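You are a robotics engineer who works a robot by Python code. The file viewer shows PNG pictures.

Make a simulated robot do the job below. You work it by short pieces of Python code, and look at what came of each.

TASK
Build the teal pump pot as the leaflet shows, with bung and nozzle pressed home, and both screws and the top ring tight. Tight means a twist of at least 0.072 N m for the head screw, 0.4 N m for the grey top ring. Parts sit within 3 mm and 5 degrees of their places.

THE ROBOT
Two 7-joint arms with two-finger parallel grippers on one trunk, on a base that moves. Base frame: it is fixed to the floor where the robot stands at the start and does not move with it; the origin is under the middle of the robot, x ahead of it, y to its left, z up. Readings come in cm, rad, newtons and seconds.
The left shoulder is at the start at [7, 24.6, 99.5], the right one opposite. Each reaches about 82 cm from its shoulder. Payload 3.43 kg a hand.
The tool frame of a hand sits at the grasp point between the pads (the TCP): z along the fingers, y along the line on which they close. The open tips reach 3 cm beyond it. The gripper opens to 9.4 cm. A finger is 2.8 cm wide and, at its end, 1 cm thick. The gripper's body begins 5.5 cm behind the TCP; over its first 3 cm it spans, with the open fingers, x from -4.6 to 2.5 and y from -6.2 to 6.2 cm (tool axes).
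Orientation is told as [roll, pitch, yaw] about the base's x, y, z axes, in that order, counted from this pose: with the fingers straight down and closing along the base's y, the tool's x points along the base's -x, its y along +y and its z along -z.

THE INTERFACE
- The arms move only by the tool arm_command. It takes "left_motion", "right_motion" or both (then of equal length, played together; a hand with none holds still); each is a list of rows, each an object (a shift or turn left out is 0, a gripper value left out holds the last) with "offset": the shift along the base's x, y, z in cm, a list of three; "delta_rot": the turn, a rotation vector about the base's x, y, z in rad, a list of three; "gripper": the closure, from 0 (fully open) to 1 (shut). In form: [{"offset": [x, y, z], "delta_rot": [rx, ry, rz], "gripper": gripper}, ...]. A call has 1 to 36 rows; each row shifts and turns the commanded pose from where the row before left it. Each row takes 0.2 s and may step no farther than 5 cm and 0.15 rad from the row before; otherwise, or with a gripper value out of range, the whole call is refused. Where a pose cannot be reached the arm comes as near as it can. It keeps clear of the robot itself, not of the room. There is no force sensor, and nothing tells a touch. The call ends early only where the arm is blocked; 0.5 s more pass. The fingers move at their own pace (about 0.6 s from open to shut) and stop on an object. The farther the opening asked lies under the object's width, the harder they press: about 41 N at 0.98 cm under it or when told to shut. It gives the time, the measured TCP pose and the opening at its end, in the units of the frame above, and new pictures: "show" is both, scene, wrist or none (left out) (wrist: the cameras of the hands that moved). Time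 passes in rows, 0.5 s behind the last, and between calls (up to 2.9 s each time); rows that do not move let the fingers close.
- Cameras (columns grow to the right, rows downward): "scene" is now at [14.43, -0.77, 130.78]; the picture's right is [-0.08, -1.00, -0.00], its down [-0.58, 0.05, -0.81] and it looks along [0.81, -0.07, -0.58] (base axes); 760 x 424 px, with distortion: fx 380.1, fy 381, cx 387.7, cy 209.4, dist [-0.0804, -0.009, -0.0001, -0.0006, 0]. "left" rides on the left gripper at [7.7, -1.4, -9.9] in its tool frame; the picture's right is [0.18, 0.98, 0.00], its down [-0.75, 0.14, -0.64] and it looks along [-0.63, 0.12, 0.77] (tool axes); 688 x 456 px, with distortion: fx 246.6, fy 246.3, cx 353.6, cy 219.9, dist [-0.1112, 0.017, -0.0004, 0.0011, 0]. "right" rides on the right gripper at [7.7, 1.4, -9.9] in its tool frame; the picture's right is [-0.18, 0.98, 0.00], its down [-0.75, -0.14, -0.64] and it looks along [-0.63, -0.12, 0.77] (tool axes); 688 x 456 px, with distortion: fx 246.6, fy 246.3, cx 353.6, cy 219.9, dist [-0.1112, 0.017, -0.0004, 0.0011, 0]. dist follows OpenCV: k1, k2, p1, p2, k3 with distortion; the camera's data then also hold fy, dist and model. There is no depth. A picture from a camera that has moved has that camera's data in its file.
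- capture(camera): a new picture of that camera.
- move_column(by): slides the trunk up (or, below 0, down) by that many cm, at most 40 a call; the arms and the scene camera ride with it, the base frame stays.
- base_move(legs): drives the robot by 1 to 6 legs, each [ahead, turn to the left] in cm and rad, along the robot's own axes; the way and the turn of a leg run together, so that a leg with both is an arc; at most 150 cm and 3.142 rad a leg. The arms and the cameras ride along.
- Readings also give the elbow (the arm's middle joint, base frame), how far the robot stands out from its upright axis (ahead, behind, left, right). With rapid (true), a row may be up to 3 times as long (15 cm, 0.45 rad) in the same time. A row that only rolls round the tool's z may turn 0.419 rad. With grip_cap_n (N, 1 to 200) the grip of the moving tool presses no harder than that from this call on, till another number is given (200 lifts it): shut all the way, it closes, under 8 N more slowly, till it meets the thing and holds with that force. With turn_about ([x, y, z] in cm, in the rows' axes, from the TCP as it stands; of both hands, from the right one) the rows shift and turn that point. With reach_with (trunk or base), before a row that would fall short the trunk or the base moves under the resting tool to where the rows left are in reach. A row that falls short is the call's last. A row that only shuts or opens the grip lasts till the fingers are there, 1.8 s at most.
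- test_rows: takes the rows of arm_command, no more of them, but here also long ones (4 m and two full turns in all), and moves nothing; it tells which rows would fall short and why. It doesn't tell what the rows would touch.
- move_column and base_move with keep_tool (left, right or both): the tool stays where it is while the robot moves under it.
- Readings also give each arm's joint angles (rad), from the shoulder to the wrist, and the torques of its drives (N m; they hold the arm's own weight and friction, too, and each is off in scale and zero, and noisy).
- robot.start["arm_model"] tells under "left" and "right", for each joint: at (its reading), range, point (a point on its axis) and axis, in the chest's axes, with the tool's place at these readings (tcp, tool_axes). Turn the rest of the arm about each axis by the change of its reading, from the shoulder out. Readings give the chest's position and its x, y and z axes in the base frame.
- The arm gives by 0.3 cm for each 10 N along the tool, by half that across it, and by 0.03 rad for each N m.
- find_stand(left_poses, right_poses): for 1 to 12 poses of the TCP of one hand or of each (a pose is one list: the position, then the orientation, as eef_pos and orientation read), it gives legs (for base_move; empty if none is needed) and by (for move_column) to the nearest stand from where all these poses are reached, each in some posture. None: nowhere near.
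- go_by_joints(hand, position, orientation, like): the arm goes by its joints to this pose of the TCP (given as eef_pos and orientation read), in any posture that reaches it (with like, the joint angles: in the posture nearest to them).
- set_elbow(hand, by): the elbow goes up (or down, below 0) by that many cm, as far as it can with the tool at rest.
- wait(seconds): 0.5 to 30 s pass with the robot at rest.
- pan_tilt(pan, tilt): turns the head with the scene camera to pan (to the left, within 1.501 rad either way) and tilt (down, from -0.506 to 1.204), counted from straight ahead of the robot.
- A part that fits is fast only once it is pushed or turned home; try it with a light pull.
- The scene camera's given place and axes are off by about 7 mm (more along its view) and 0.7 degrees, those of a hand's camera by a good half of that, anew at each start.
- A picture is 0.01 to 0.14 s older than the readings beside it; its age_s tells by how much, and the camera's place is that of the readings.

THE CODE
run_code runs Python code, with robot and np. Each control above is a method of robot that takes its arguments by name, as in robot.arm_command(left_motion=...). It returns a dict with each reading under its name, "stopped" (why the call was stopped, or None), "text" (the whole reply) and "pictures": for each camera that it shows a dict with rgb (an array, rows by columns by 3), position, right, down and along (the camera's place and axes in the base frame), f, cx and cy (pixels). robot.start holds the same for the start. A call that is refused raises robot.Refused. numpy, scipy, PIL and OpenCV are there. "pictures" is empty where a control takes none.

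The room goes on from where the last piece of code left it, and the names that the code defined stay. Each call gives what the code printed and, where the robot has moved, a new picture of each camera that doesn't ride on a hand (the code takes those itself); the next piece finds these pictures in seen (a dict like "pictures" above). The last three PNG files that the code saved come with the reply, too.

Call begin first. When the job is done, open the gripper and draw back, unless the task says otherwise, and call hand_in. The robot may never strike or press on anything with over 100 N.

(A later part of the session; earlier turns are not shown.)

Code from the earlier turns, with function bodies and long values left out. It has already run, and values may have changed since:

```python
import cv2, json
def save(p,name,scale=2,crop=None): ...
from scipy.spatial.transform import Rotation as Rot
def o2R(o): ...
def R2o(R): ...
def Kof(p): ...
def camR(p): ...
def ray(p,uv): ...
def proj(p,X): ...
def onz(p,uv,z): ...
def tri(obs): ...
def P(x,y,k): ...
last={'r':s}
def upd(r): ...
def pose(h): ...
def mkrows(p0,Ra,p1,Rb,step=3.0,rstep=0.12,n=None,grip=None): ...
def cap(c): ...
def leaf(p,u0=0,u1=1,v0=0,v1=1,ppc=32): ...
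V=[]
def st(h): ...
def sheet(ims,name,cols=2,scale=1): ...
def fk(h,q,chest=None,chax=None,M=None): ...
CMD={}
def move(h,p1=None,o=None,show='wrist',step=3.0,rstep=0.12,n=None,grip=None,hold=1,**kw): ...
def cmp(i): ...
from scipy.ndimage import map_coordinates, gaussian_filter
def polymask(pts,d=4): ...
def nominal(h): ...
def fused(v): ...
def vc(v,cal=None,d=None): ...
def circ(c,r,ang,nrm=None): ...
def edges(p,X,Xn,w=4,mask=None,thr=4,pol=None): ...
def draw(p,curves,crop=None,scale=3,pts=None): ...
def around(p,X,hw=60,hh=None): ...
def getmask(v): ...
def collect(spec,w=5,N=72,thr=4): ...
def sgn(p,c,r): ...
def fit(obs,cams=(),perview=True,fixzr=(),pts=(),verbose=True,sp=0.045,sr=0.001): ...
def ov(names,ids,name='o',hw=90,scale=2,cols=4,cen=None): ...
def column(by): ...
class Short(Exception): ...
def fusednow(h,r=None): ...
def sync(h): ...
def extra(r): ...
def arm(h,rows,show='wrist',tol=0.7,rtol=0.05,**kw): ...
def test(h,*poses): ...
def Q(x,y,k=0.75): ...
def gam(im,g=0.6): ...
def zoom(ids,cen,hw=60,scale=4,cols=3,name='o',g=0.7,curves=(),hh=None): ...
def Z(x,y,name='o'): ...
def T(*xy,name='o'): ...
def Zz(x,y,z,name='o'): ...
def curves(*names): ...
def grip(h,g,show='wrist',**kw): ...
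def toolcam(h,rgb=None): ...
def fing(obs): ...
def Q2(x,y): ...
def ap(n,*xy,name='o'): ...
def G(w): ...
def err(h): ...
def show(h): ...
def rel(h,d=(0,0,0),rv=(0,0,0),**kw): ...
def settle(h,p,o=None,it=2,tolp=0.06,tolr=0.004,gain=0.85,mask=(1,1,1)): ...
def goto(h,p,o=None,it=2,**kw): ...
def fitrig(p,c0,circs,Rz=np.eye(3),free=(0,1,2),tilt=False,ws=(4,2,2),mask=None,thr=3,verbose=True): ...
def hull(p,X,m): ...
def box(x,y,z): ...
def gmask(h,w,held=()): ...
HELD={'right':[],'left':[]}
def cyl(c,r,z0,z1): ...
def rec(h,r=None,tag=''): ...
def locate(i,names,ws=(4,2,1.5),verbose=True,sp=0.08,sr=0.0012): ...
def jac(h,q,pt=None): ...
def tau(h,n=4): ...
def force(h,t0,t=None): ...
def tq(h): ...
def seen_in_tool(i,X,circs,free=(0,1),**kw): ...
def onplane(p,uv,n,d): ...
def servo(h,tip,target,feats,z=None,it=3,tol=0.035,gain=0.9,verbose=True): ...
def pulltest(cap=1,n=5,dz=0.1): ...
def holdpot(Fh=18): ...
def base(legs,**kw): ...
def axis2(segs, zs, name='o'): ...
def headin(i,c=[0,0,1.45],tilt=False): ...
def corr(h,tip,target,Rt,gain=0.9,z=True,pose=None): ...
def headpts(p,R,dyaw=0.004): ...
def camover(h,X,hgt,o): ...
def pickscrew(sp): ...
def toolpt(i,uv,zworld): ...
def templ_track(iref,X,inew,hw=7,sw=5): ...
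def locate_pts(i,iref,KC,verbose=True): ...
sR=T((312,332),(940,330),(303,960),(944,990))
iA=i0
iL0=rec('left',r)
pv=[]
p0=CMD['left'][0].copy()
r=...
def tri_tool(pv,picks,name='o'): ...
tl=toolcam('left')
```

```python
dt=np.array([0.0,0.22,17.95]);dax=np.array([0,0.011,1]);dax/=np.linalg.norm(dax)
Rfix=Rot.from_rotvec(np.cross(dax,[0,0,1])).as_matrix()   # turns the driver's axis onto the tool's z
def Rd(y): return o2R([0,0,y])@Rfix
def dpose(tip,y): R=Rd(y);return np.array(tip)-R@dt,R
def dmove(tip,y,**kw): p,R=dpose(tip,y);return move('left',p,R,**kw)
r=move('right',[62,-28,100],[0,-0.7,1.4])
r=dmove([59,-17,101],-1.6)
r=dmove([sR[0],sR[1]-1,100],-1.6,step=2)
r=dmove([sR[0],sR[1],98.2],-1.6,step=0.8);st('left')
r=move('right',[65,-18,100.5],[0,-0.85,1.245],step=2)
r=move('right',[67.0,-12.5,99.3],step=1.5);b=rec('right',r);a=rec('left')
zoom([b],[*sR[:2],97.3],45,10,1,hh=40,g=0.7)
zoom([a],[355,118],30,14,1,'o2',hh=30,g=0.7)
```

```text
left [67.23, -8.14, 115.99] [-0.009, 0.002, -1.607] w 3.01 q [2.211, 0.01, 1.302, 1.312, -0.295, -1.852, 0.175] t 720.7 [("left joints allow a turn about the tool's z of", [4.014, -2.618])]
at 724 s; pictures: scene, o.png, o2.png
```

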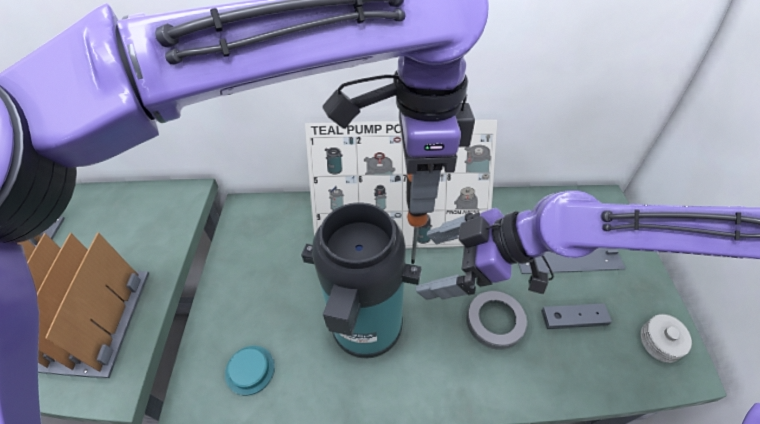

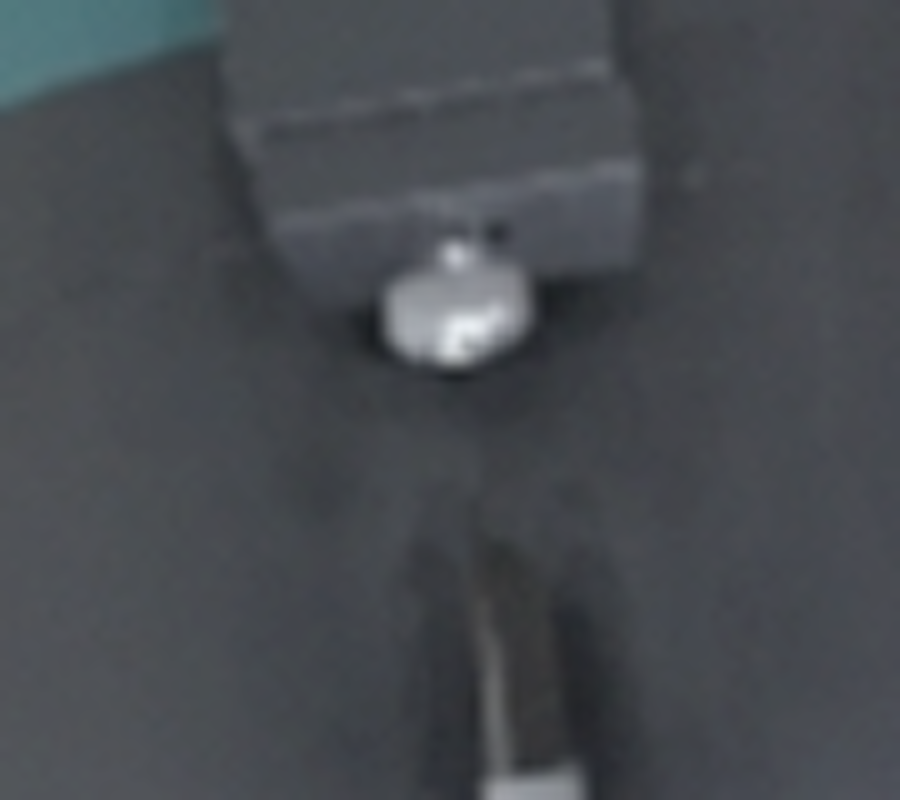

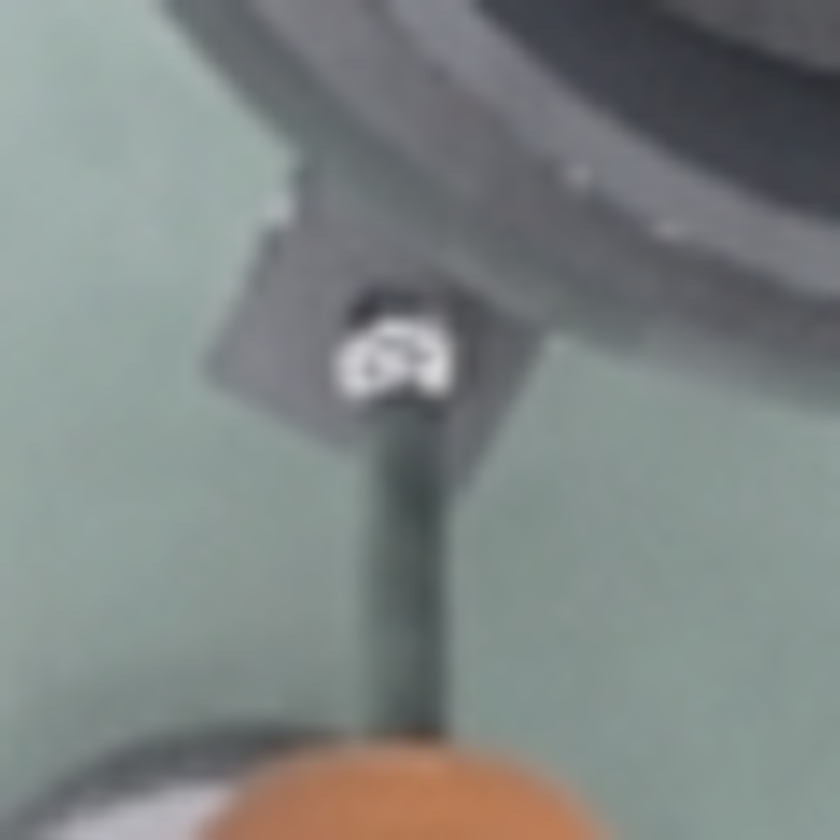

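```python
HELD['left']=[cyl([0,0],1.9,-3,8),cyl([0,0.2],.4,8,18)]
V[a]['mask']=gmask('left',3.0,HELD['left'])
tp,tR=locate(a,[('h2','ni')],sp=0.1);print('tip by left',tp+tR@dt)
sl=Zz(395,372,96.9,'o2');print('screw by left',sl)
pb=vc(b);nR=np.array([np.cos(1.245),np.sin(1.245),0])
sr=onplane(pb,Z(461,340)[1],nR,nR@sR);bk=onplane(pb,Z(533,772)[1],nR,nR@sR);print('screw by right',sr,'black start',bk)
print('tangential offset (right)',(bk-sr)@[-nR[1],nR[0],0],'left',(tp+tR@dt-sl)@[-nR[1],nR[0],0],'radial (left)',(tp+tR@dt-sl)@nR)
```

```text
loc 294 [ 67.292  -8.047 116.07 ] [-0.008  0.003 -1.606] d [ 0.096  0.095 -0.046] [('h2ni', 45, 0.08)]
tip by left [67.378 -7.996 98.119]
screw by left [67.322 -8.283 96.9  ]
screw by right [67.285 -8.381 96.862] black start [67.213 -8.357 99.774]
tangential offset (right) 0.07651728184571158 left 0.038617552714390754 radial (left) 0.28935601216070317
at 724 s; pictures: none, as the robot has not moved
```

```python
TIP=np.array([sR[0],sR[1]-0.2,98.2])
r=dmove(TIP,-0.32,rstep=0.14);a=rec('left',r);b=rec('right');st('left')
tp,tR=locate(a,[('h2','ni')],sp=0.1);print('tip by left',tp+tR@dt)
zoom([b],[*sR[:2],98],45,8,1,hh=50,g=0.7)
zoom([a],[355,118],30,14,1,'o2',hh=30,g=0.7)
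```

```text
left [67.18, -8.27, 116.02] [-0.009, 0.002, -0.325] w 3.01 q [2.447, -0.091, 1.011, 1.318, -0.042, -1.635, 1.189] t 726.2 [("left joints allow a turn about the tool's z of", [5.236, -1.396])]
loc 295 [ 67.228  -8.278 115.73 ] [-0.01   0.001 -0.326] d [ 0.008  0.038 -0.351] [('h2ni', 49, 0.71)]
tip by left [67.214 -8.24  97.779]
at 726 s; pictures: scene, o.png, o2.png
```

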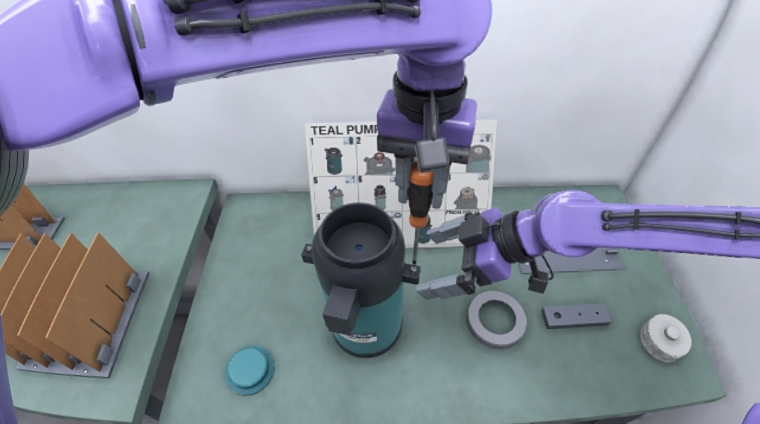

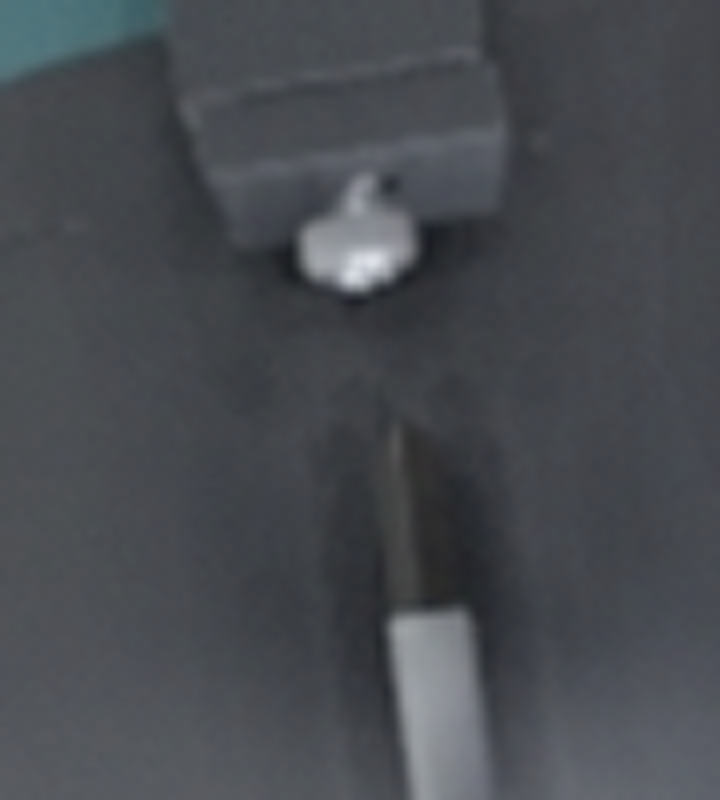

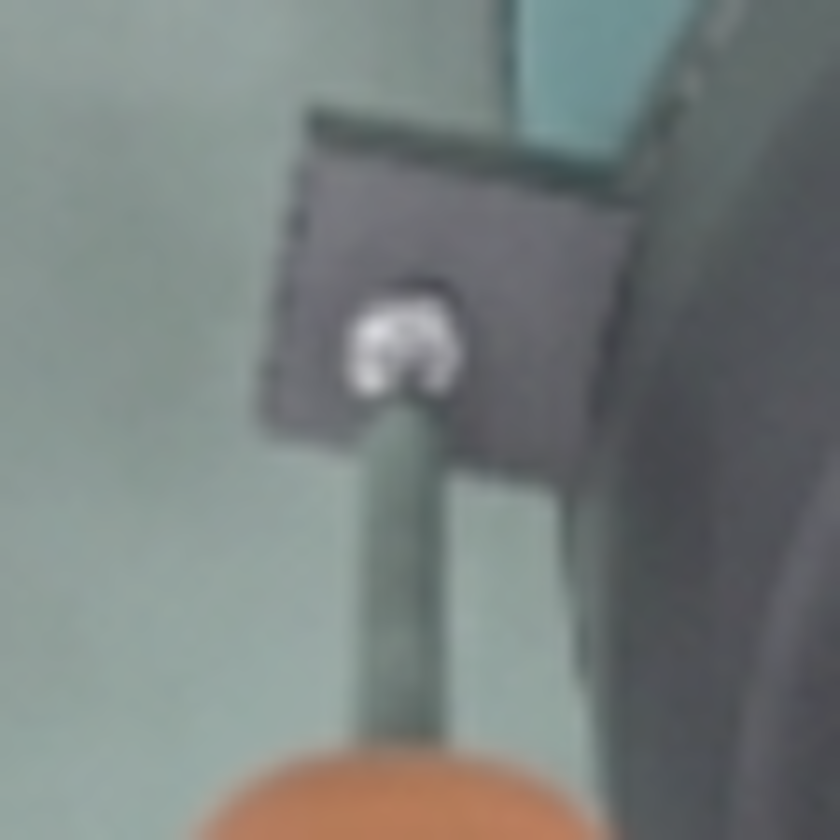

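```python
V[a]['d']=np.zeros(6);L=vc(a);tipw=L['tp']+L['tR']@dt;sl=Zz(404,357,96.9,'o2');print('left cam: tip-screw',tipw-sl,'radial',(tipw-sl)@nR,'tang',(tipw-sl)@[-nR[1],nR[0],0])
pb=vc(b);bk=onplane(pb,Z(430,611)[1],nR,nR@sR);sr2=onplane(pb,Z(360,268)[1],nR,nR@sR);print('right cam: tang',(bk-sr2)@[-nR[1],nR[0],0],'height',bk[2]-1.5-sr2[2],sr2)
tR_=np.array([-nR[1],nR[0],0])
off=((tipw-sl)@nR)*nR+((bk-sr2)@tR_)*tR_
TIP[:2]-=off[:2];print(TIP)
r=dmove([*TIP[:2],97.3],-0.32,step=0.4);t0=tq('left');ids=[rec('right')]
for k in range(7):
    r=rel('left',[0,0,-0.15]);p,R=fusednow('left');F=force('left',t0);print(p+R@dt,err('left')[0],F)
    if k==2: ids.append(rec('right'))
    if F[2]>5:break
ids.append(rec('right'))
zoom(ids,[*sR[:2],97.5],30,8,3,hh=45,g=0.6)
```

```text
left cam: tip-screw [-0.154  0.051  1.229] radial -0.0013268902033517493 tang 0.16236863984910962
right cam: tang 0.18057101117057392 height 1.3985063265086808 [67.272 -8.377 96.838]
[67.517 -8.658 98.2  ]
[67.399 -8.229 97.2  ] [-0.111  0.396  0.05 ] [-1.109  1.317 -0.811 -0.312 -0.371 -0.004]
[67.501 -8.296 96.999] [-0.004  0.334 -0.001] [-0.103  0.194  0.093 -0.039 -0.052 -0.01 ]
[67.497 -8.26  96.755] [-0.006  0.381 -0.095] [ 1.287 -1.267 -0.57   0.119  0.15  -0.073]
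[67.406 -8.334 96.739] [-0.083  0.273  0.039] [-0.58   1.37   0.099 -0.242 -0.257 -0.056]
[67.365 -8.168 96.564] [-0.116  0.41   0.014] [ 1.693 -1.342  2.282  0.416  0.34  -0.045]
[67.376 -8.167 96.564] [-0.097  0.419  0.164] [-1.5    2.216  4.271 -0.363 -0.333 -0.026]
[67.352 -8.271 96.588] [-0.15   0.345  0.338] [-1.572  2.03   5.848 -0.321 -0.383 -0.065]
at 731 s; pictures: scene, o.png
```

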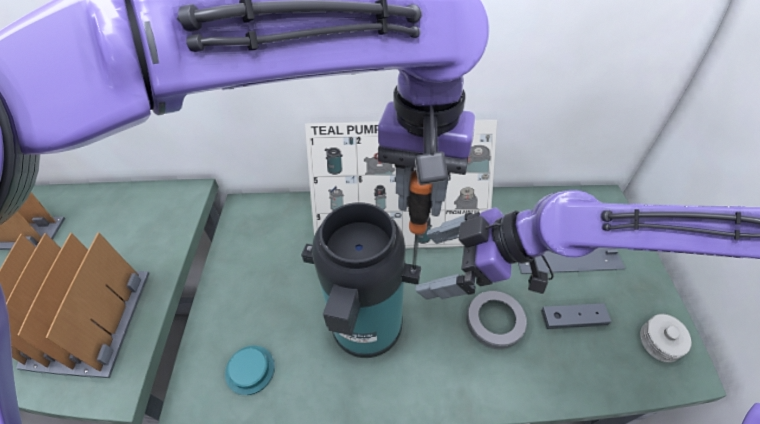

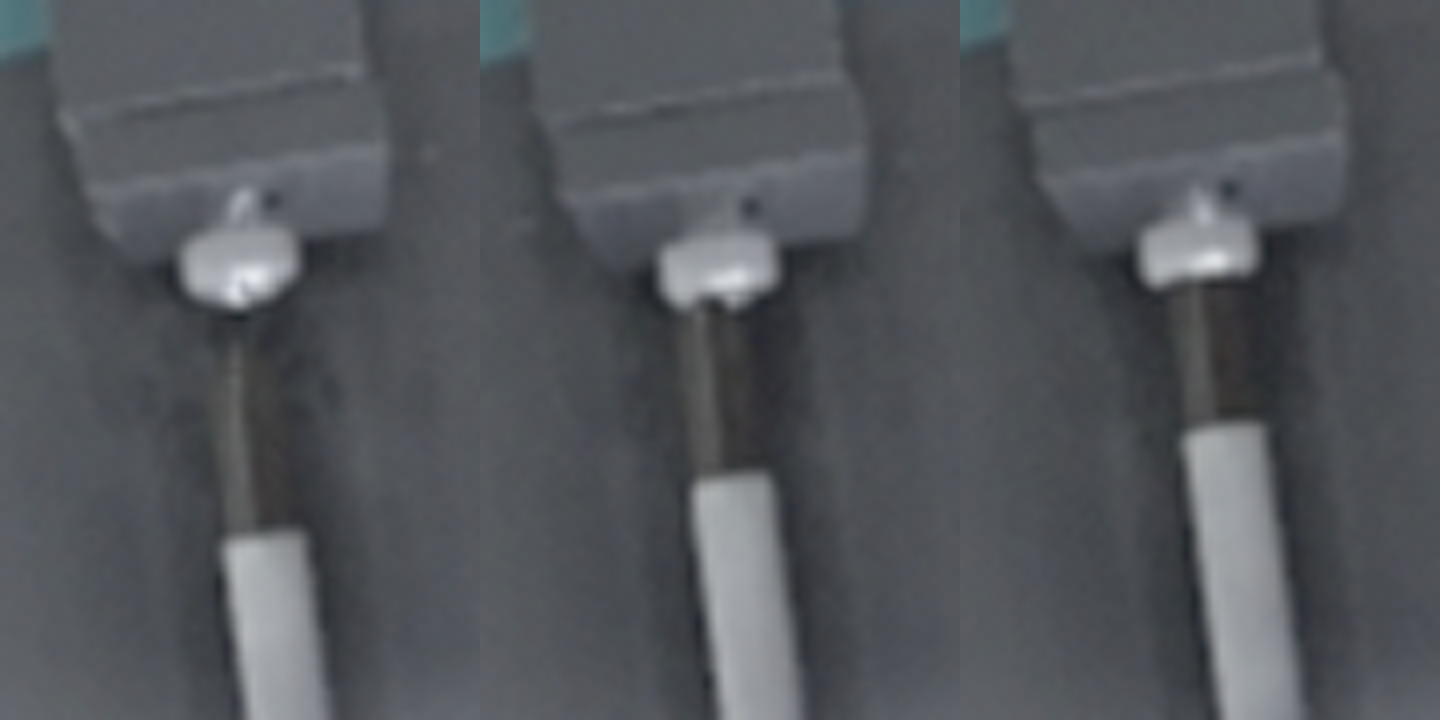

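```python
for i in range(iA,len(V)):
    v=V[i]
    if v['cam']=='left':
        p,R=fused(v);cp,cR=v['cmd'];print(i,'yaw %.2f'%R2o(R)[2],'dp',p-cp,'rv world',Rot.from_matrix(R@cR.T).as_rotvec(),'rv tool',Rot.from_matrix(cR.T@R).as_rotvec())
def t7(h='left',n=3):
    ts=[last['r'][h+'_joint torques']]
    for _ in range(n-1): ts.append(robot.capture(camera=h).get(h+'_joint torques'))
    return ts
print(t7())
```

```text
279 yaw -0.00 dp [-0.055  0.125 -0.07 ] rv world [ 0.005  0.002 -0.002] rv tool [-0.005  0.002  0.002]
281 yaw -1.57 dp [ 0.017  0.039 -0.052] rv world [-0.003 -0.002 -0.005] rv tool [-0.002 -0.003  0.005]
282 yaw 3.14 dp [-0.05   0.159 -0.02 ] rv world [-0.002  0.004 -0.003] rv tool [-0.002 -0.004  0.003]
283 yaw 3.14 dp [-0.046  0.124 -0.133] rv world [-0.001 -0.003 -0.008] rv tool [-0.001  0.003  0.008]
285 yaw -3.14 dp [-0.017  0.099 -0.077] rv world [-0.002 -0.001 -0.003] rv tool [-0.002  0.001  0.003]
286 yaw -3.14 dp [-0.123  0.164 -0.105] rv world [-0.001 -0.002 -0.005] rv tool [-0.001  0.002  0.005]
287 yaw -3.14 dp [-0.065  0.209 -0.057] rv world [ 0.    -0.002 -0.002] rv tool [0.    0.002 0.002]
289 yaw 1.68 dp [-0.046  0.204 -0.122] rv world [ 0.003 -0.001 -0.004] rv tool [ 0.001 -0.003  0.004]
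291 yaw -1.61 dp [-0.061  0.252 -0.106] rv world [ 0.004 -0.002 -0.007] rv tool [-0.002  0.004  0.007]
294 yaw -1.61 dp [-0.126  0.259 -0.036] rv world [ 0.003 -0.003 -0.006] rv tool [-0.003  0.003  0.006]
295 yaw -0.33 dp [-0.119  0.307 -0.071] rv world [ 0.002  0.    -0.006] rv tool [-0.001  0.001  0.006]
[[10.23, 3.79, 2.66, -4.92, -0.03, 0.11, -0.12], None, None]
at 731 s; pictures: none, as the robot has not moved
```

```python
def shift_vs(refim,im,box_):
    x0,y0,x1,y1=box_;k=8;f=lambda I,m:cv2.resize(I[y0-m:y1+m,x0-m:x1+m].astype(np.float32),None,fx=k,fy=k,interpolation=cv2.INTER_CUBIC)
    res=cv2.matchTemplate(f(im,6),f(refim,0),cv2.TM_CCOEFF_NORMED);_,mx,_,loc=cv2.minMaxLoc(res);return np.array(loc)/k-6
class Watch:
    def __init__(s,i,S,n):
        s.p=vc(i);s.S=np.array(S);s.n=n;u=proj(s.p,[S[0]+0,S[1],94.6]);s.box=(int(u[0])-40,int(u[1])-22,int(u[0])+40,int(u[1])+12)
    def meas(s,im):
        sh=shift_vs(s.p['rgb'],im,s.box);g=im.astype(float).mean(2);t=np.array([-s.n[1],s.n[0],0])
        zs=np.arange(97.25,100.5,0.01);ts=np.arange(-0.8,0.81,0.02)
        X=s.S*[1,1,0]+zs[:,None,None]*np.array([0,0,1.])+ts[None,:,None]*t
        u=proj(s.p,X.reshape(-1,3))+sh;I=map_coordinates(g,[u[:,1],u[:,0]],order=1).reshape(len(zs),len(ts))
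        pr=gaussian_filter(I[:,np.abs(ts)<0.35].mean(1),4,order=1);j=pr.argmax()
        row=I[min(j+20,len(zs)-30):j+60].mean(0);w=np.clip(row-(np.median(np.r_[row[:10],row[-10:]])+row.max())/2,0,None)>0
        return zs[j]-1.5,ts[w].mean()
WR=Watch(b,[*sr2[:2],96.9],nR)
YAW=[-0.32];ZC=[(CMD['left'][0]+CMD['left'][1]@dt)[2]]
SL=[]
def turn(dy,W,dz=0,n=None,samples=1):
    YAW[0]+=dy;ZC[0]+=dz
    r=dmove([*TIP[:2],ZC[0]],YAW[0],rstep=0.14,n=n,hold=0)
    ts=[r['left_joint torques']]
    for _ in range(samples-1): ts.append(upd(robot.wait(seconds=0.5))['left_joint torques'])
    ts=np.mean(ts,0);im=cap('right')['rgb'];z,t=W.meas(im);p,R=fusednow('left',r);F=force('left',t0,ts)
    SL.append((YAW[0],z,ts[6],im))
    print('yaw %.2f (%.3f) tipz cam %.2f tang %.2f | kin z %.2f dz %.2f | t7 %.3f Fz %.1f q7 %.2f'%(YAW[0],(R2o(R)[2]-YAW[0]+np.pi)%(2*np.pi)-np.pi,z,t,(p+R@dt)[2],(p-CMD['left'][0])[2],ts[6],F[2],r['left_joint angles'][6]))
    return ts[6],z
turn(0,WR,dz=-0.08)
for k in range(8): turn(-0.393,WR)
sheet([gam(SL[i][3][WR.box[1]:WR.box[1]+110,WR.box[0]:WR.box[2]],0.6) for i in (0,4,8)],'o',3,6)
```

```text
yaw -0.32 (-0.012) tipz cam 96.62 tang -0.01 | kin z 96.56 dz 0.39 | t7 -0.070 Fz 8.7 q7 1.18
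yaw -0.71 (-0.001) tipz cam 96.62 tang -0.03 | kin z 96.55 dz 0.38 | t7 -0.150 Fz 8.6 q7 0.87
yaw -1.11 (-0.002) tipz cam 96.60 tang -0.02 | kin z 96.54 dz 0.37 | t7 -0.160 Fz 5.8 q7 0.55
yaw -1.50 (0.000) tipz cam 96.60 tang -0.02 | kin z 96.58 dz 0.41 | t7 -0.200 Fz 5.2 q7 0.25
yaw -1.89 (-0.002) tipz cam 96.59 tang -0.03 | kin z 96.52 dz 0.35 | t7 -0.180 Fz 7.2 q7 -0.07
yaw -2.29 (-0.003) tipz cam 96.58 tang -0.04 | kin z 96.51 dz 0.34 | t7 -0.190 Fz 8.1 q7 -0.39
yaw -2.68 (-0.003) tipz cam 96.57 tang -0.03 | kin z 96.52 dz 0.35 | t7 -0.160 Fz 5.4 q7 -0.70
yaw -3.07 (-0.002) tipz cam 96.57 tang -0.03 | kin z 96.54 dz 0.37 | t7 -0.190 Fz 5.8 q7 -1.02
yaw -3.46 (-0.002) tipz cam 96.57 tang -0.03 | kin z 96.47 dz 0.30 | t7 -0.180 Fz 4.1 q7 -1.33
at 741 s; pictures: scene, o.png
```

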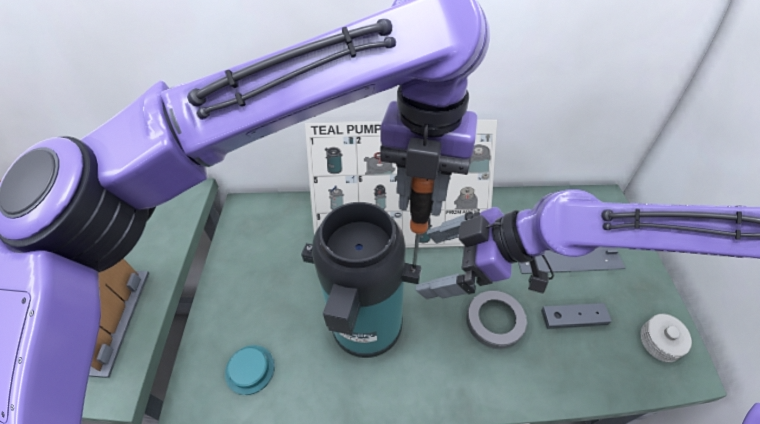

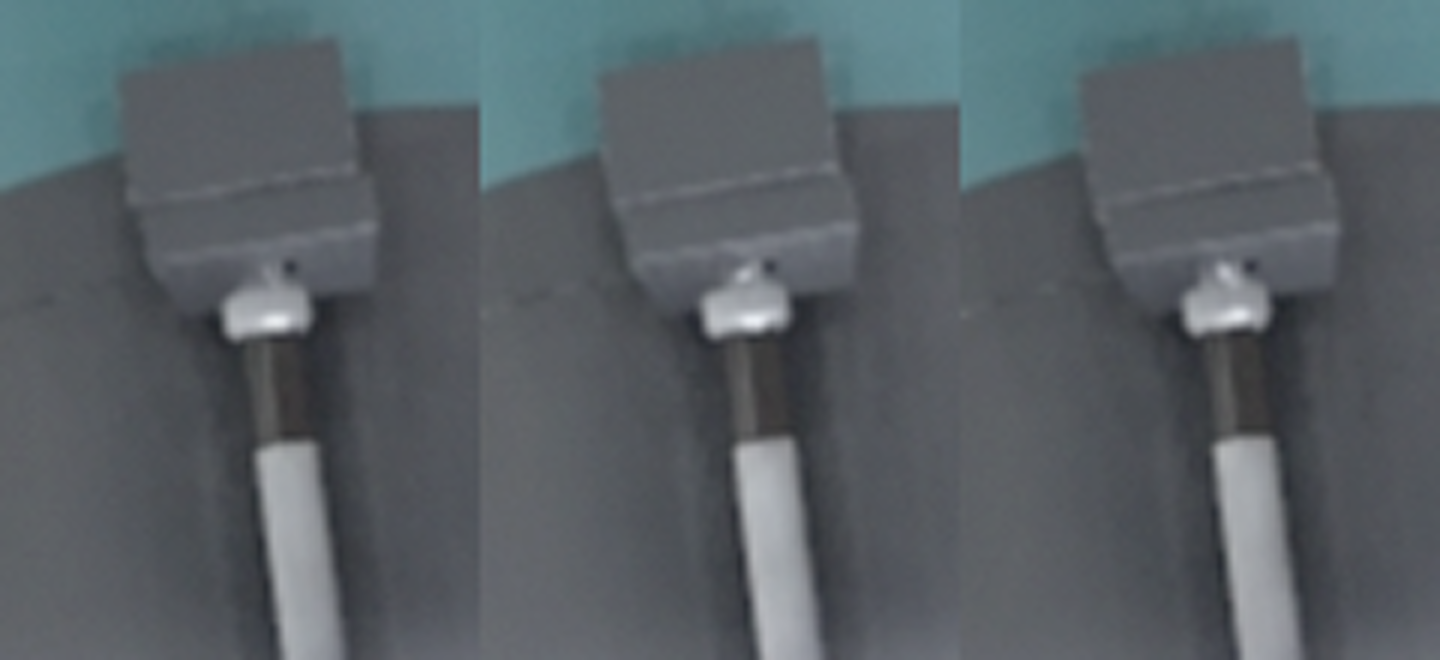

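```python
for k in range(4): turn(-0.393,WR)
def back(W,y0,press=0.42,base=False):
    z0=SL[-1][1]
    r=dmove([*TIP[:2],ZC[0]+0.5],YAW[0],step=0.3,hold=0);r=dmove([*TIP[:2],ZC[0]+1.5],YAW[0],step=0.5,hold=0)
    zt=ZC[0]+1.5
    for y in np.linspace(YAW[0],y0+(0.4 if base else 0),3)[1:]: r=dmove([*TIP[:2],zt],y,rstep=0.14,hold=0)
    if base:
        ts=[]
        for y in (y0+0.2,y0+0.1,y0):
            r=dmove([*TIP[:2],zt],y,hold=0);ts.append(r['left_joint torques'][6]);ts.append(upd(robot.wait(seconds=0.5))['left_joint torques'][6])
        print('free t7',ts,np.mean(ts))
    YAW[0]=y0
    r=dmove([*TIP[:2],ZC[0]+0.95],y0,step=0.3);z,t=W.meas(cap('right')['rgb']);print('hover tipz %.2f tang %.2f'%(z,t))
    ZC[0]=z0-press-0.03
    r=dmove([*TIP[:2],ZC[0]],y0,step=0.15);return turn(0,W)
print(ZC)
back(WR,-0.32,base=True)
for k in range(6): turn(-0.785,WR)
```

```text
yaw -3.86 (-0.004) tipz cam 96.57 tang -0.05 | kin z 96.46 dz 0.29 | t7 -0.160 Fz 3.4 q7 -1.64
yaw -4.25 (-0.004) tipz cam 96.56 tang -0.02 | kin z 96.45 dz 0.27 | t7 -0.170 Fz 2.9 q7 -1.94
yaw -4.64 (-0.003) tipz cam 96.55 tang -0.03 | kin z 96.40 dz 0.23 | t7 -0.170 Fz 3.1 q7 -2.35
yaw -5.04 (-0.004) tipz cam 96.55 tang -0.01 | kin z 96.44 dz 0.26 | t7 -0.170 Fz 2.3 q7 -2.67
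[np.float64(96.1699999999999)]
free t7 [-0.16, -0.12, -0.17, -0.14, -0.11, -0.13] -0.13833333333333334
hover tipz 97.26 tang -0.29
STOPPED/short None [-0.081  0.298  0.732] [-0.    -0.002 -0.012]
left [67.46, -8.38, 114.76] [-0.011, -0.002, -0.332] w 3.0 q [2.513, -0.159, 0.888, 1.328, 0.061, -1.543, 1.063] t 761.1 [("left joints allow a turn about the tool's z of", [5.236, -0.698])]
Traceback (most recent call last):
  File "code115", line 16, in back
    r=dmove([*TIP[:2],ZC[0]],y0,step=0.15);return turn(0,W)
  File "code109", line 6, in dmove
    def dmove(tip,y,**kw): p,R=dpose(tip,y);return move('left',p,R,**kw)
                                                   ~~~~^^^^^^^^^^^^^^^^^
  File "code11", line 25, in move
    r=arm(h,rows,show,**kw)
  File "code16", line 29, in arm
    print('STOPPED/short',out['stopped'],pm-p,Rot.from_matrix(Rm@R.T).as_rotvec());sync(h);st(h);raise Short()
                                                                                                 ^^^^^^^^^^^^^
Short
at 761 s; pictures: scene
```

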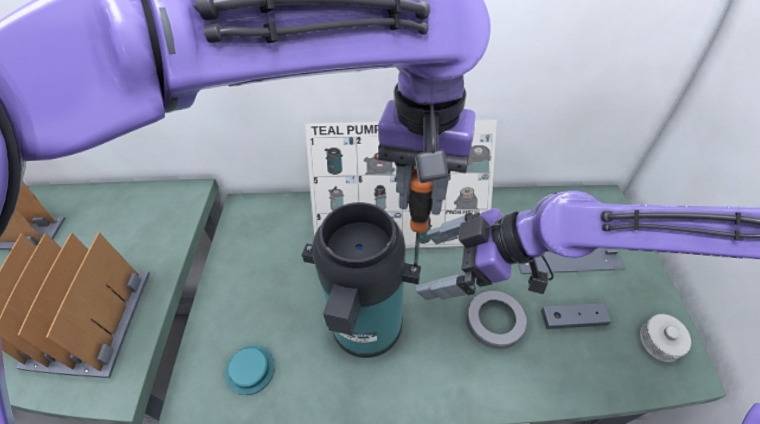

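```python
CMD['left']=list(dpose([*TIP[:2],ZC[0]],-0.32))
i0=rec('right')
r=dmove([*TIP[:2],97.9],-0.32,step=0.4);a2=rec('left',r);b2=rec('right');print(WR.meas(V[b2]['rgb']));show('left')
zoom([i0,b2],[*sR[:2],98],45,6,2,hh=50,g=0.7)
zoom([a,a2],[355,118],30,10,2,'o2',hh=30,g=0.7)
```

```text
(np.float64(97.94000000000112), np.float64(-0.16999999999999948))
left at [ 67.37   -8.352 115.849] [-0.011  0.003 -0.332] err [-0.14   0.327 -0.002] [ 0.001  0.003 -0.012] w 3.0 t 762.5
at 762 s; pictures: scene, o.png, o2.png
```

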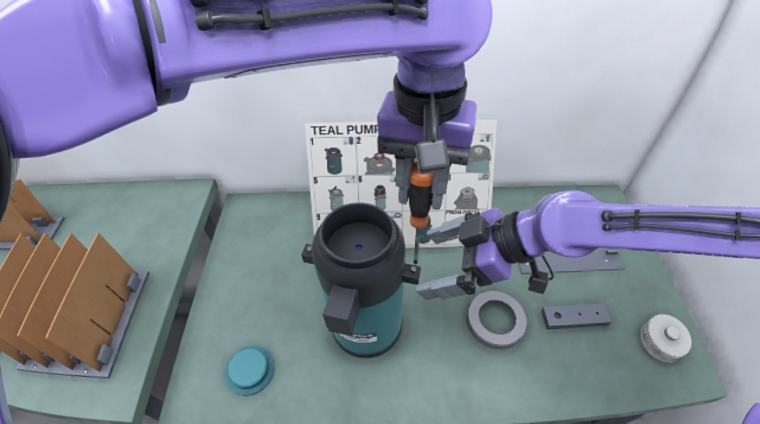

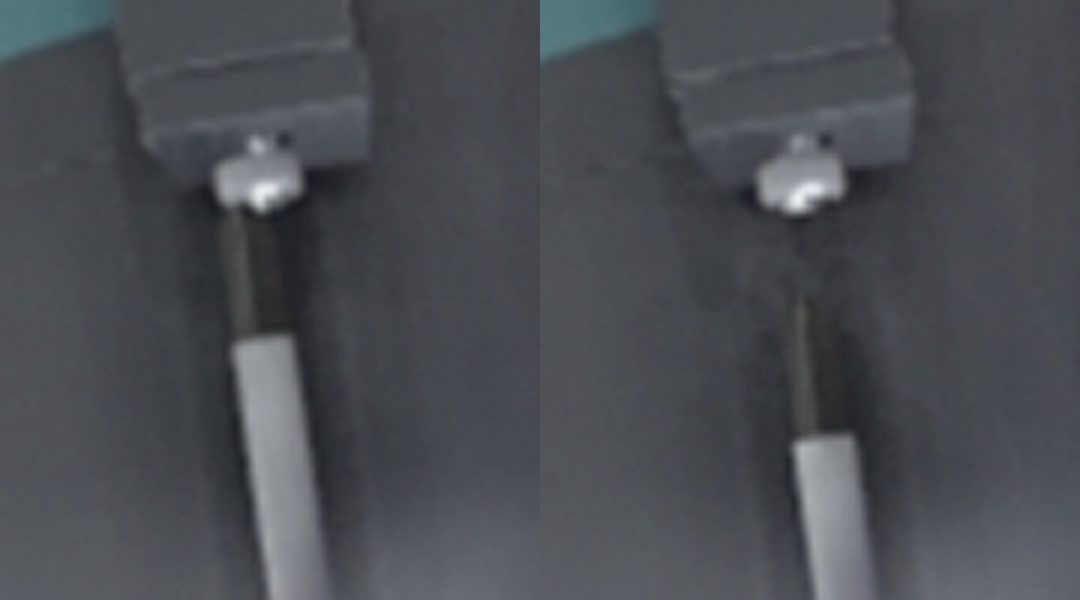

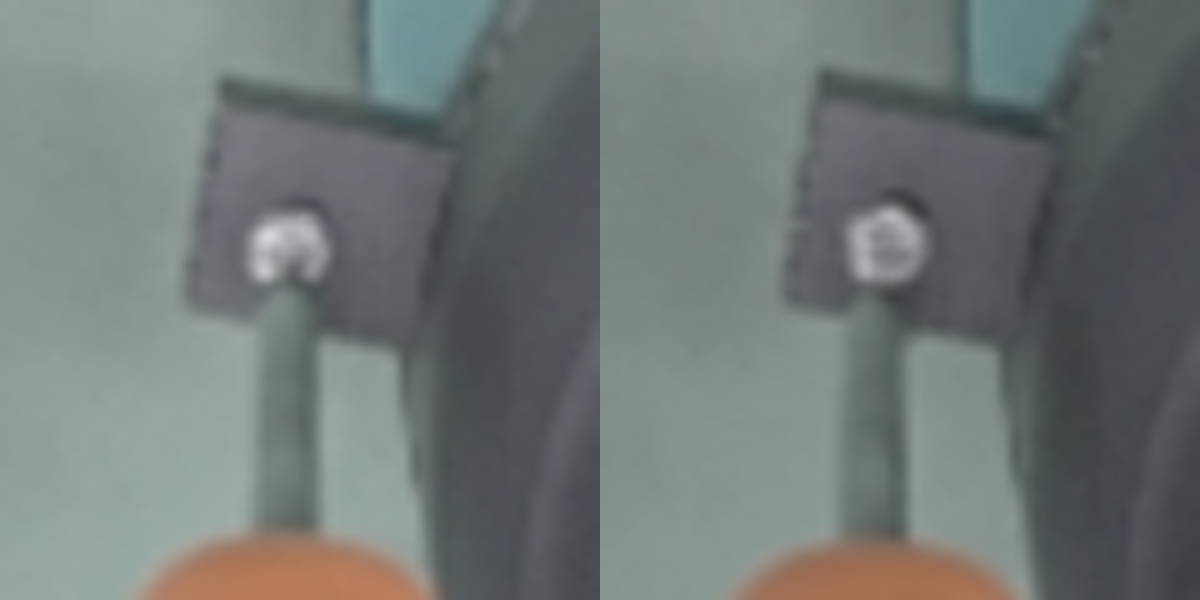

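```python
def arm(h,rows,show='wrist',tol=0.7,rtol=0.05,**kw):
    out=None
    for i in range(0,len(rows),36):
        ch=rows[i:i+36]
        a_={h+'_motion':ch}
        if show and i+36>=len(rows): a_['show']=show
        out=upd(robot.arm_command(**a_,**kw))
        p,R=CMD[h]
        for x in ch:
            p=p+np.array(x.get('offset',[0,0,0]));R=Rot.from_rotvec(x.get('delta_rot',[0,0,0])).as_matrix()@R
        CMD[h]=[p,R]
        pm,Rm=fusednow(h);ex=extra(out)
        if ex: print('TEXT',ex)
        if out['stopped'] or ex:
            print('STOPPED/short',out['stopped'],pm-p,Rot.from_matrix(Rm@R.T).as_rotvec());sync(h);st(h);raise Short()
        if np.linalg.norm(pm-p)>tol or Rot.from_matrix(Rm@R.T).magnitude()>rtol:
            print('HELD BACK (command kept)',pm-p,Rot.from_matrix(Rm@R.T).as_rotvec());st(h);raise Short()
    return out
def dmove(tip,y,**kw):
    p,R=dpose(tip,y);kw.setdefault('tol',1.2);return move('left',p,R,**kw)
def left_lat(im,hover):
    """lateral (tool y) offset of the bit from the screw, by the left camera"""
    g=im.astype(float).mean(2);tl=toolcam('left')
    u=proj(tl,[0,0.15,17.95+hover]);x0,y0=int(u[0])-9,int(u[1])-9
    w=g[y0:y0+16,x0:x0+19];m=w>(np.median(w)+w.max())/2-0.1*(w.max()-np.median(w))
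    n,lab,stt,cen=cv2.connectedComponentsWithStats(cv2.morphologyEx(m.astype(np.uint8),cv2.MORPH_CLOSE,np.ones((3,3),np.uint8)))
    k=1+stt[1:,4].argmax();wt=(lab==k)*1.0
    cols=np.where(wt.sum(0)>0)[0];rows=np.where(wt.sum(1)>0)[0]
    prof=np.clip(w-np.median(w),0,None)[rows.min():rows.max()+1].max(0);xs=np.arange(0,18,0.05);pf=np.interp(xs,np.arange(19),prof)
    on=xs[(pf>prof[cols].mean()*0.5)&(xs>cols.min()-1.5)&(xs<cols.max()+1.5)];su=np.array([x0+(on.min()+on.max())/2,y0+rows.min()+4.0])
    ys=onplane(tl,su,[0,0,1],17.95+hover)[1]
    pr=im[128:138,340:370].astype(float).mean(0);gr=np.linalg.norm(np.diff(pr,axis=0),axis=1);xg=340.5+np.arange(len(gr))
    cs=np.arange(348,362,0.05);sc=[np.interp(c-3.2,xg,gr)*np.interp(c+3.2,xg,gr) for c in cs];c=cs[np.argmax(gaussian_filter(np.array(sc),10))]
    yb=onplane(tl,[c,132.5],[0,0,1],12.8)[1]*17.95/12.8
    return yb-ys,yb,su,stt[k,4]
print(left_lat(V[a]['rgb'],1.25),left_lat(V[a2]['rgb'],1.05))
def enter(W,y0,ztop,press=0.45,tang0=-0.03):
    """hover, line up, go down; ztop = bit's height when fully in the recess (camera scale)"""
    ent=np.zeros(2);t=np.array([-W.n[1],W.n[0]]);zh=ztop+1.3
    for k in range(4):
        r=dmove([*(TIP[:2]+ent),zh],y0,step=0.3);z,tg=W.meas(cap('right')['rgb']);lat,yb,su,ar=left_lat(r['pictures']['left']['rgb'],z-ztop-0.33)
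        yt=o2R([0,0,y0])[:2,1];d=(tg-tang0)*t+lat*yt
        print('  hover z %.2f tang %.2f lat %.2f (bit y %.2f) area %d'%(z,tg-tang0,lat,yb,ar))
        if np.abs([tg-tang0,lat]).max()<0.06:break
        ent-=d*0.8
    off=zh-z
    r=dmove([*(TIP[:2]+ent),ztop+off-0.1],y0,step=0.25);z,tg=W.meas(cap('right')['rgb'])
    print('  in? z %.2f tang %.2f'%(z,tg-tang0))
    if z>ztop+0.2: raise Short('not in the recess')
    YAW[0]=y0;ZC[0]=ztop+off-press
    return turn(0,W)
enter(WR,-0.32,96.55)
for k in range(6): turn(-0.785,WR)
```

```text
(np.float64(0.053284992091216954), np.float64(0.28080855092571977), array([353.15, 114.  ]), np.int32(29)) (np.float64(-0.07227417264287488), np.float64(0.10971402685905236), array([353.025, 113.   ]), np.int32(42))
  hover z 97.95 tang -0.16 lat -0.18 (bit y 0.11) area 25
  hover z 97.88 tang -0.06 lat -0.02 (bit y 0.11) area 34
  in? z 96.57 tang 0.00
yaw -0.32 (-0.012) tipz cam 96.55 tang -0.03 | kin z 96.42 dz 0.35 | t7 -0.100 Fz 8.8 q7 1.06
yaw -1.10 (-0.009) tipz cam 96.55 tang -0.02 | kin z 96.44 dz 0.37 | t7 -0.170 Fz 8.5 q7 0.44
yaw -1.89 (-0.007) tipz cam 96.54 tang -0.01 | kin z 96.41 dz 0.34 | t7 -0.190 Fz 8.3 q7 -0.19
yaw -2.68 (-0.011) tipz cam 96.53 tang 0.00 | kin z 96.48 dz 0.41 | t7 -0.190 Fz 6.9 q7 -0.81
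yaw -3.46 (-0.008) tipz cam 96.51 tang -0.01 | kin z 96.48 dz 0.41 | t7 -0.170 Fz 7.6 q7 -1.44
yaw -4.25 (-0.009) tipz cam 96.50 tang -0.01 | kin z 96.43 dz 0.36 | t7 -0.160 Fz 6.1 q7 -2.08
yaw -5.03 (-0.012) tipz cam 96.49 tang -0.02 | kin z 96.39 dz 0.32 | t7 -0.160 Fz 7.1 q7 -2.69
at 776 s; pictures: scene
```

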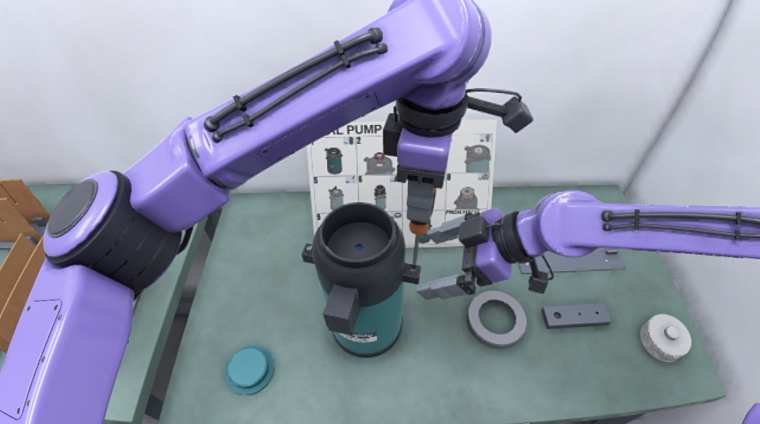

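```python
def lift_back(y0):
    r=dmove([*TIP[:2],ZC[0]+0.5],YAW[0],step=0.3,hold=0);r=dmove([*TIP[:2],ZC[0]+1.8],YAW[0],step=0.5,hold=0)
    zt=ZC[0]+1.8
    for y in np.linspace(YAW[0],y0,3)[1:]: r=dmove([*TIP[:2],zt],y,rstep=0.14,hold=0)
def stroke(W,y0,zfine,lim=-0.225,span=4.712):
    lift_back(y0);enter(W,y0,SL[-1][1])
    while YAW[0]>y0-span+0.01:
        stp_=0.785 if SL[-1][1]>zfine else 0.262
        t,z=turn(-min(stp_,YAW[0]-(y0-span)),W)
        if t<lim:
            t,z=turn(0,W,samples=4)
            if t<lim: return True
    return False
for k in range(3):
    done=stroke(WR,-0.32,96.37)
    if done:break
sheet([gam(SL[i][3][WR.box[1]:WR.box[1]+90,WR.box[0]:WR.box[2]],0.6) for i in (0,-1)],'o',2,8)
```

```text
hover z 97.79 tang -0.24 lat -0.24 (bit y 0.09) area 34
  hover z 97.77 tang -0.04 lat -0.09 (bit y 0.09) area 29
  hover z 97.74 tang 0.04 lat 0.04 (bit y 0.09) area 31
  in? z 96.51 tang 0.01
yaw -0.32 (-0.014) tipz cam 96.50 tang -0.02 | kin z 96.51 dz 0.42 | t7 -0.170 Fz 9.2 q7 1.01
yaw -1.10 (-0.008) tipz cam 96.49 tang -0.02 | kin z 96.37 dz 0.28 | t7 -0.170 Fz 9.0 q7 0.39
yaw -1.89 (-0.008) tipz cam 96.48 tang -0.02 | kin z 96.40 dz 0.31 | t7 -0.170 Fz 8.6 q7 -0.24
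yaw -2.68 (-0.010) tipz cam 96.46 tang -0.01 | kin z 96.42 dz 0.33 | t7 -0.180 Fz 8.3 q7 -0.86
yaw -3.46 (-0.010) tipz cam 96.45 tang -0.01 | kin z 96.34 dz 0.24 | t7 -0.180 Fz 6.2 q7 -1.49
yaw -4.25 (-0.011) tipz cam 96.43 tang 0.00 | kin z 96.27 dz 0.18 | t7 -0.170 Fz 6.9 q7 -2.12
yaw -5.03 (-0.010) tipz cam 96.43 tang -0.01 | kin z 96.28 dz 0.18 | t7 -0.190 Fz 5.8 q7 -2.75
  hover z 97.77 tang -0.21 lat -0.18 (bit y 0.09) area 44
  hover z 97.69 tang -0.14 lat -0.06 (bit y 0.09) area 44
  hover z 97.66 tang 0.07 lat 0.13 (bit y 0.08) area 19
  hover z 97.67 tang -0.02 lat -0.02 (bit y 0.08) area 29
  in? z 96.45 tang 0.04
yaw -0.32 (-0.016) tipz cam 96.44 tang 0.01 | kin z 96.34 dz 0.30 | t7 -0.130 Fz 8.6 q7 0.97
yaw -1.10 (-0.006) tipz cam 96.42 tang 0.00 | kin z 96.32 dz 0.28 | t7 -0.170 Fz 8.1 q7 0.35
yaw -1.89 (-0.009) tipz cam 96.42 tang -0.02 | kin z 96.33 dz 0.29 | t7 -0.180 Fz 8.0 q7 -0.26
yaw -2.68 (-0.007) tipz cam 96.40 tang -0.02 | kin z 96.32 dz 0.28 | t7 -0.180 Fz 7.3 q7 -0.90
yaw -3.46 (-0.010) tipz cam 96.39 tang -0.01 | kin z 96.25 dz 0.21 | t7 -0.160 Fz 6.6 q7 -1.52
yaw -4.25 (-0.012) tipz cam 96.38 tang -0.02 | kin z 96.28 dz 0.24 | t7 -0.160 Fz 4.1 q7 -2.18
yaw -5.03 (-0.010) tipz cam 96.37 tang -0.01 | kin z 96.26 dz 0.22 | t7 -0.190 Fz 3.2 q7 -2.78
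  hover z 97.71 tang -0.22 lat -0.20 (bit y 0.10) area 33
  hover z 97.71 tang -0.10 lat -0.04 (bit y 0.10) area 43
  hover z 97.66 tang 0.02 lat 0.05 (bit y 0.10) area 32
  in? z 96.39 tang 0.02
yaw -0.32 (-0.015) tipz cam 96.38 tang -0.01 | kin z 96.31 dz 0.38 | t7 -0.110 Fz 9.3 q7 0.98
yaw -1.10 (-0.010) tipz cam 96.37 tang -0.02 | kin z 96.27 dz 0.34 | t7 -0.200 Fz 8.7 q7 0.37
yaw -1.89 (-0.010) tipz cam 96.36 tang -0.03 | kin z 96.26 dz 0.33 | t7 -0.170 Fz 7.7 q7 -0.26
yaw -2.15 (-0.011) tipz cam 96.36 tang -0.02 | kin z 96.26 dz 0.33 | t7 -0.180 Fz 8.2 q7 -0.47
yaw -2.41 (-0.012) tipz cam 96.35 tang -0.03 | kin z 96.23 dz 0.30 | t7 -0.200 Fz 7.9 q7 -0.68
yaw -2.68 (-0.011) tipz cam 96.35 tang -0.02 | kin z 96.22 dz 0.29 | t7 -0.180 Fz 8.0 q7 -0.89
yaw -2.94 (-0.010) tipz cam 96.34 tang -0.02 | kin z 96.27 dz 0.34 | t7 -0.200 Fz 6.9 q7 -1.10
yaw -3.20 (-0.012) tipz cam 96.33 tang -0.01 | kin z 96.25 dz 0.32 | t7 -0.170 Fz 7.3 q7 -1.32
yaw -3.46 (-0.012) tipz cam 96.33 tang -0.01 | kin z 96.31 dz 0.38 | t7 -0.180 Fz 7.7 q7 -1.52
yaw -3.72 (-0.007) tipz cam 96.32 tang -0.02 | kin z 96.24 dz 0.31 | t7 -0.140 Fz 7.5 q7 -1.74
yaw -3.99 (-0.014) tipz cam 96.32 tang -0.01 | kin z 96.22 dz 0.29 | t7 -0.130 Fz 5.0 q7 -1.95
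yaw -4.25 (-0.011) tipz cam 96.31 tang -0.02 | kin z 96.27 dz 0.34 | t7 -0.190 Fz 7.1 q7 -2.17
yaw -4.51 (-0.013) tipz cam 96.31 tang -0.01 | kin z 96.23 dz 0.30 | t7 -0.170 Fz 5.8 q7 -2.37
yaw -4.77 (-0.015) tipz cam 96.31 tang -0.01 | kin z 96.23 dz 0.30 | t7 -0.170 Fz 5.7 q7 -2.59
yaw -5.03 (-0.012) tipz cam 96.31 tang 0.00 | kin z 96.21 dz 0.28 | t7 -0.170 Fz 5.9 q7 -2.78
at 851 s; pictures: scene, o.png
```

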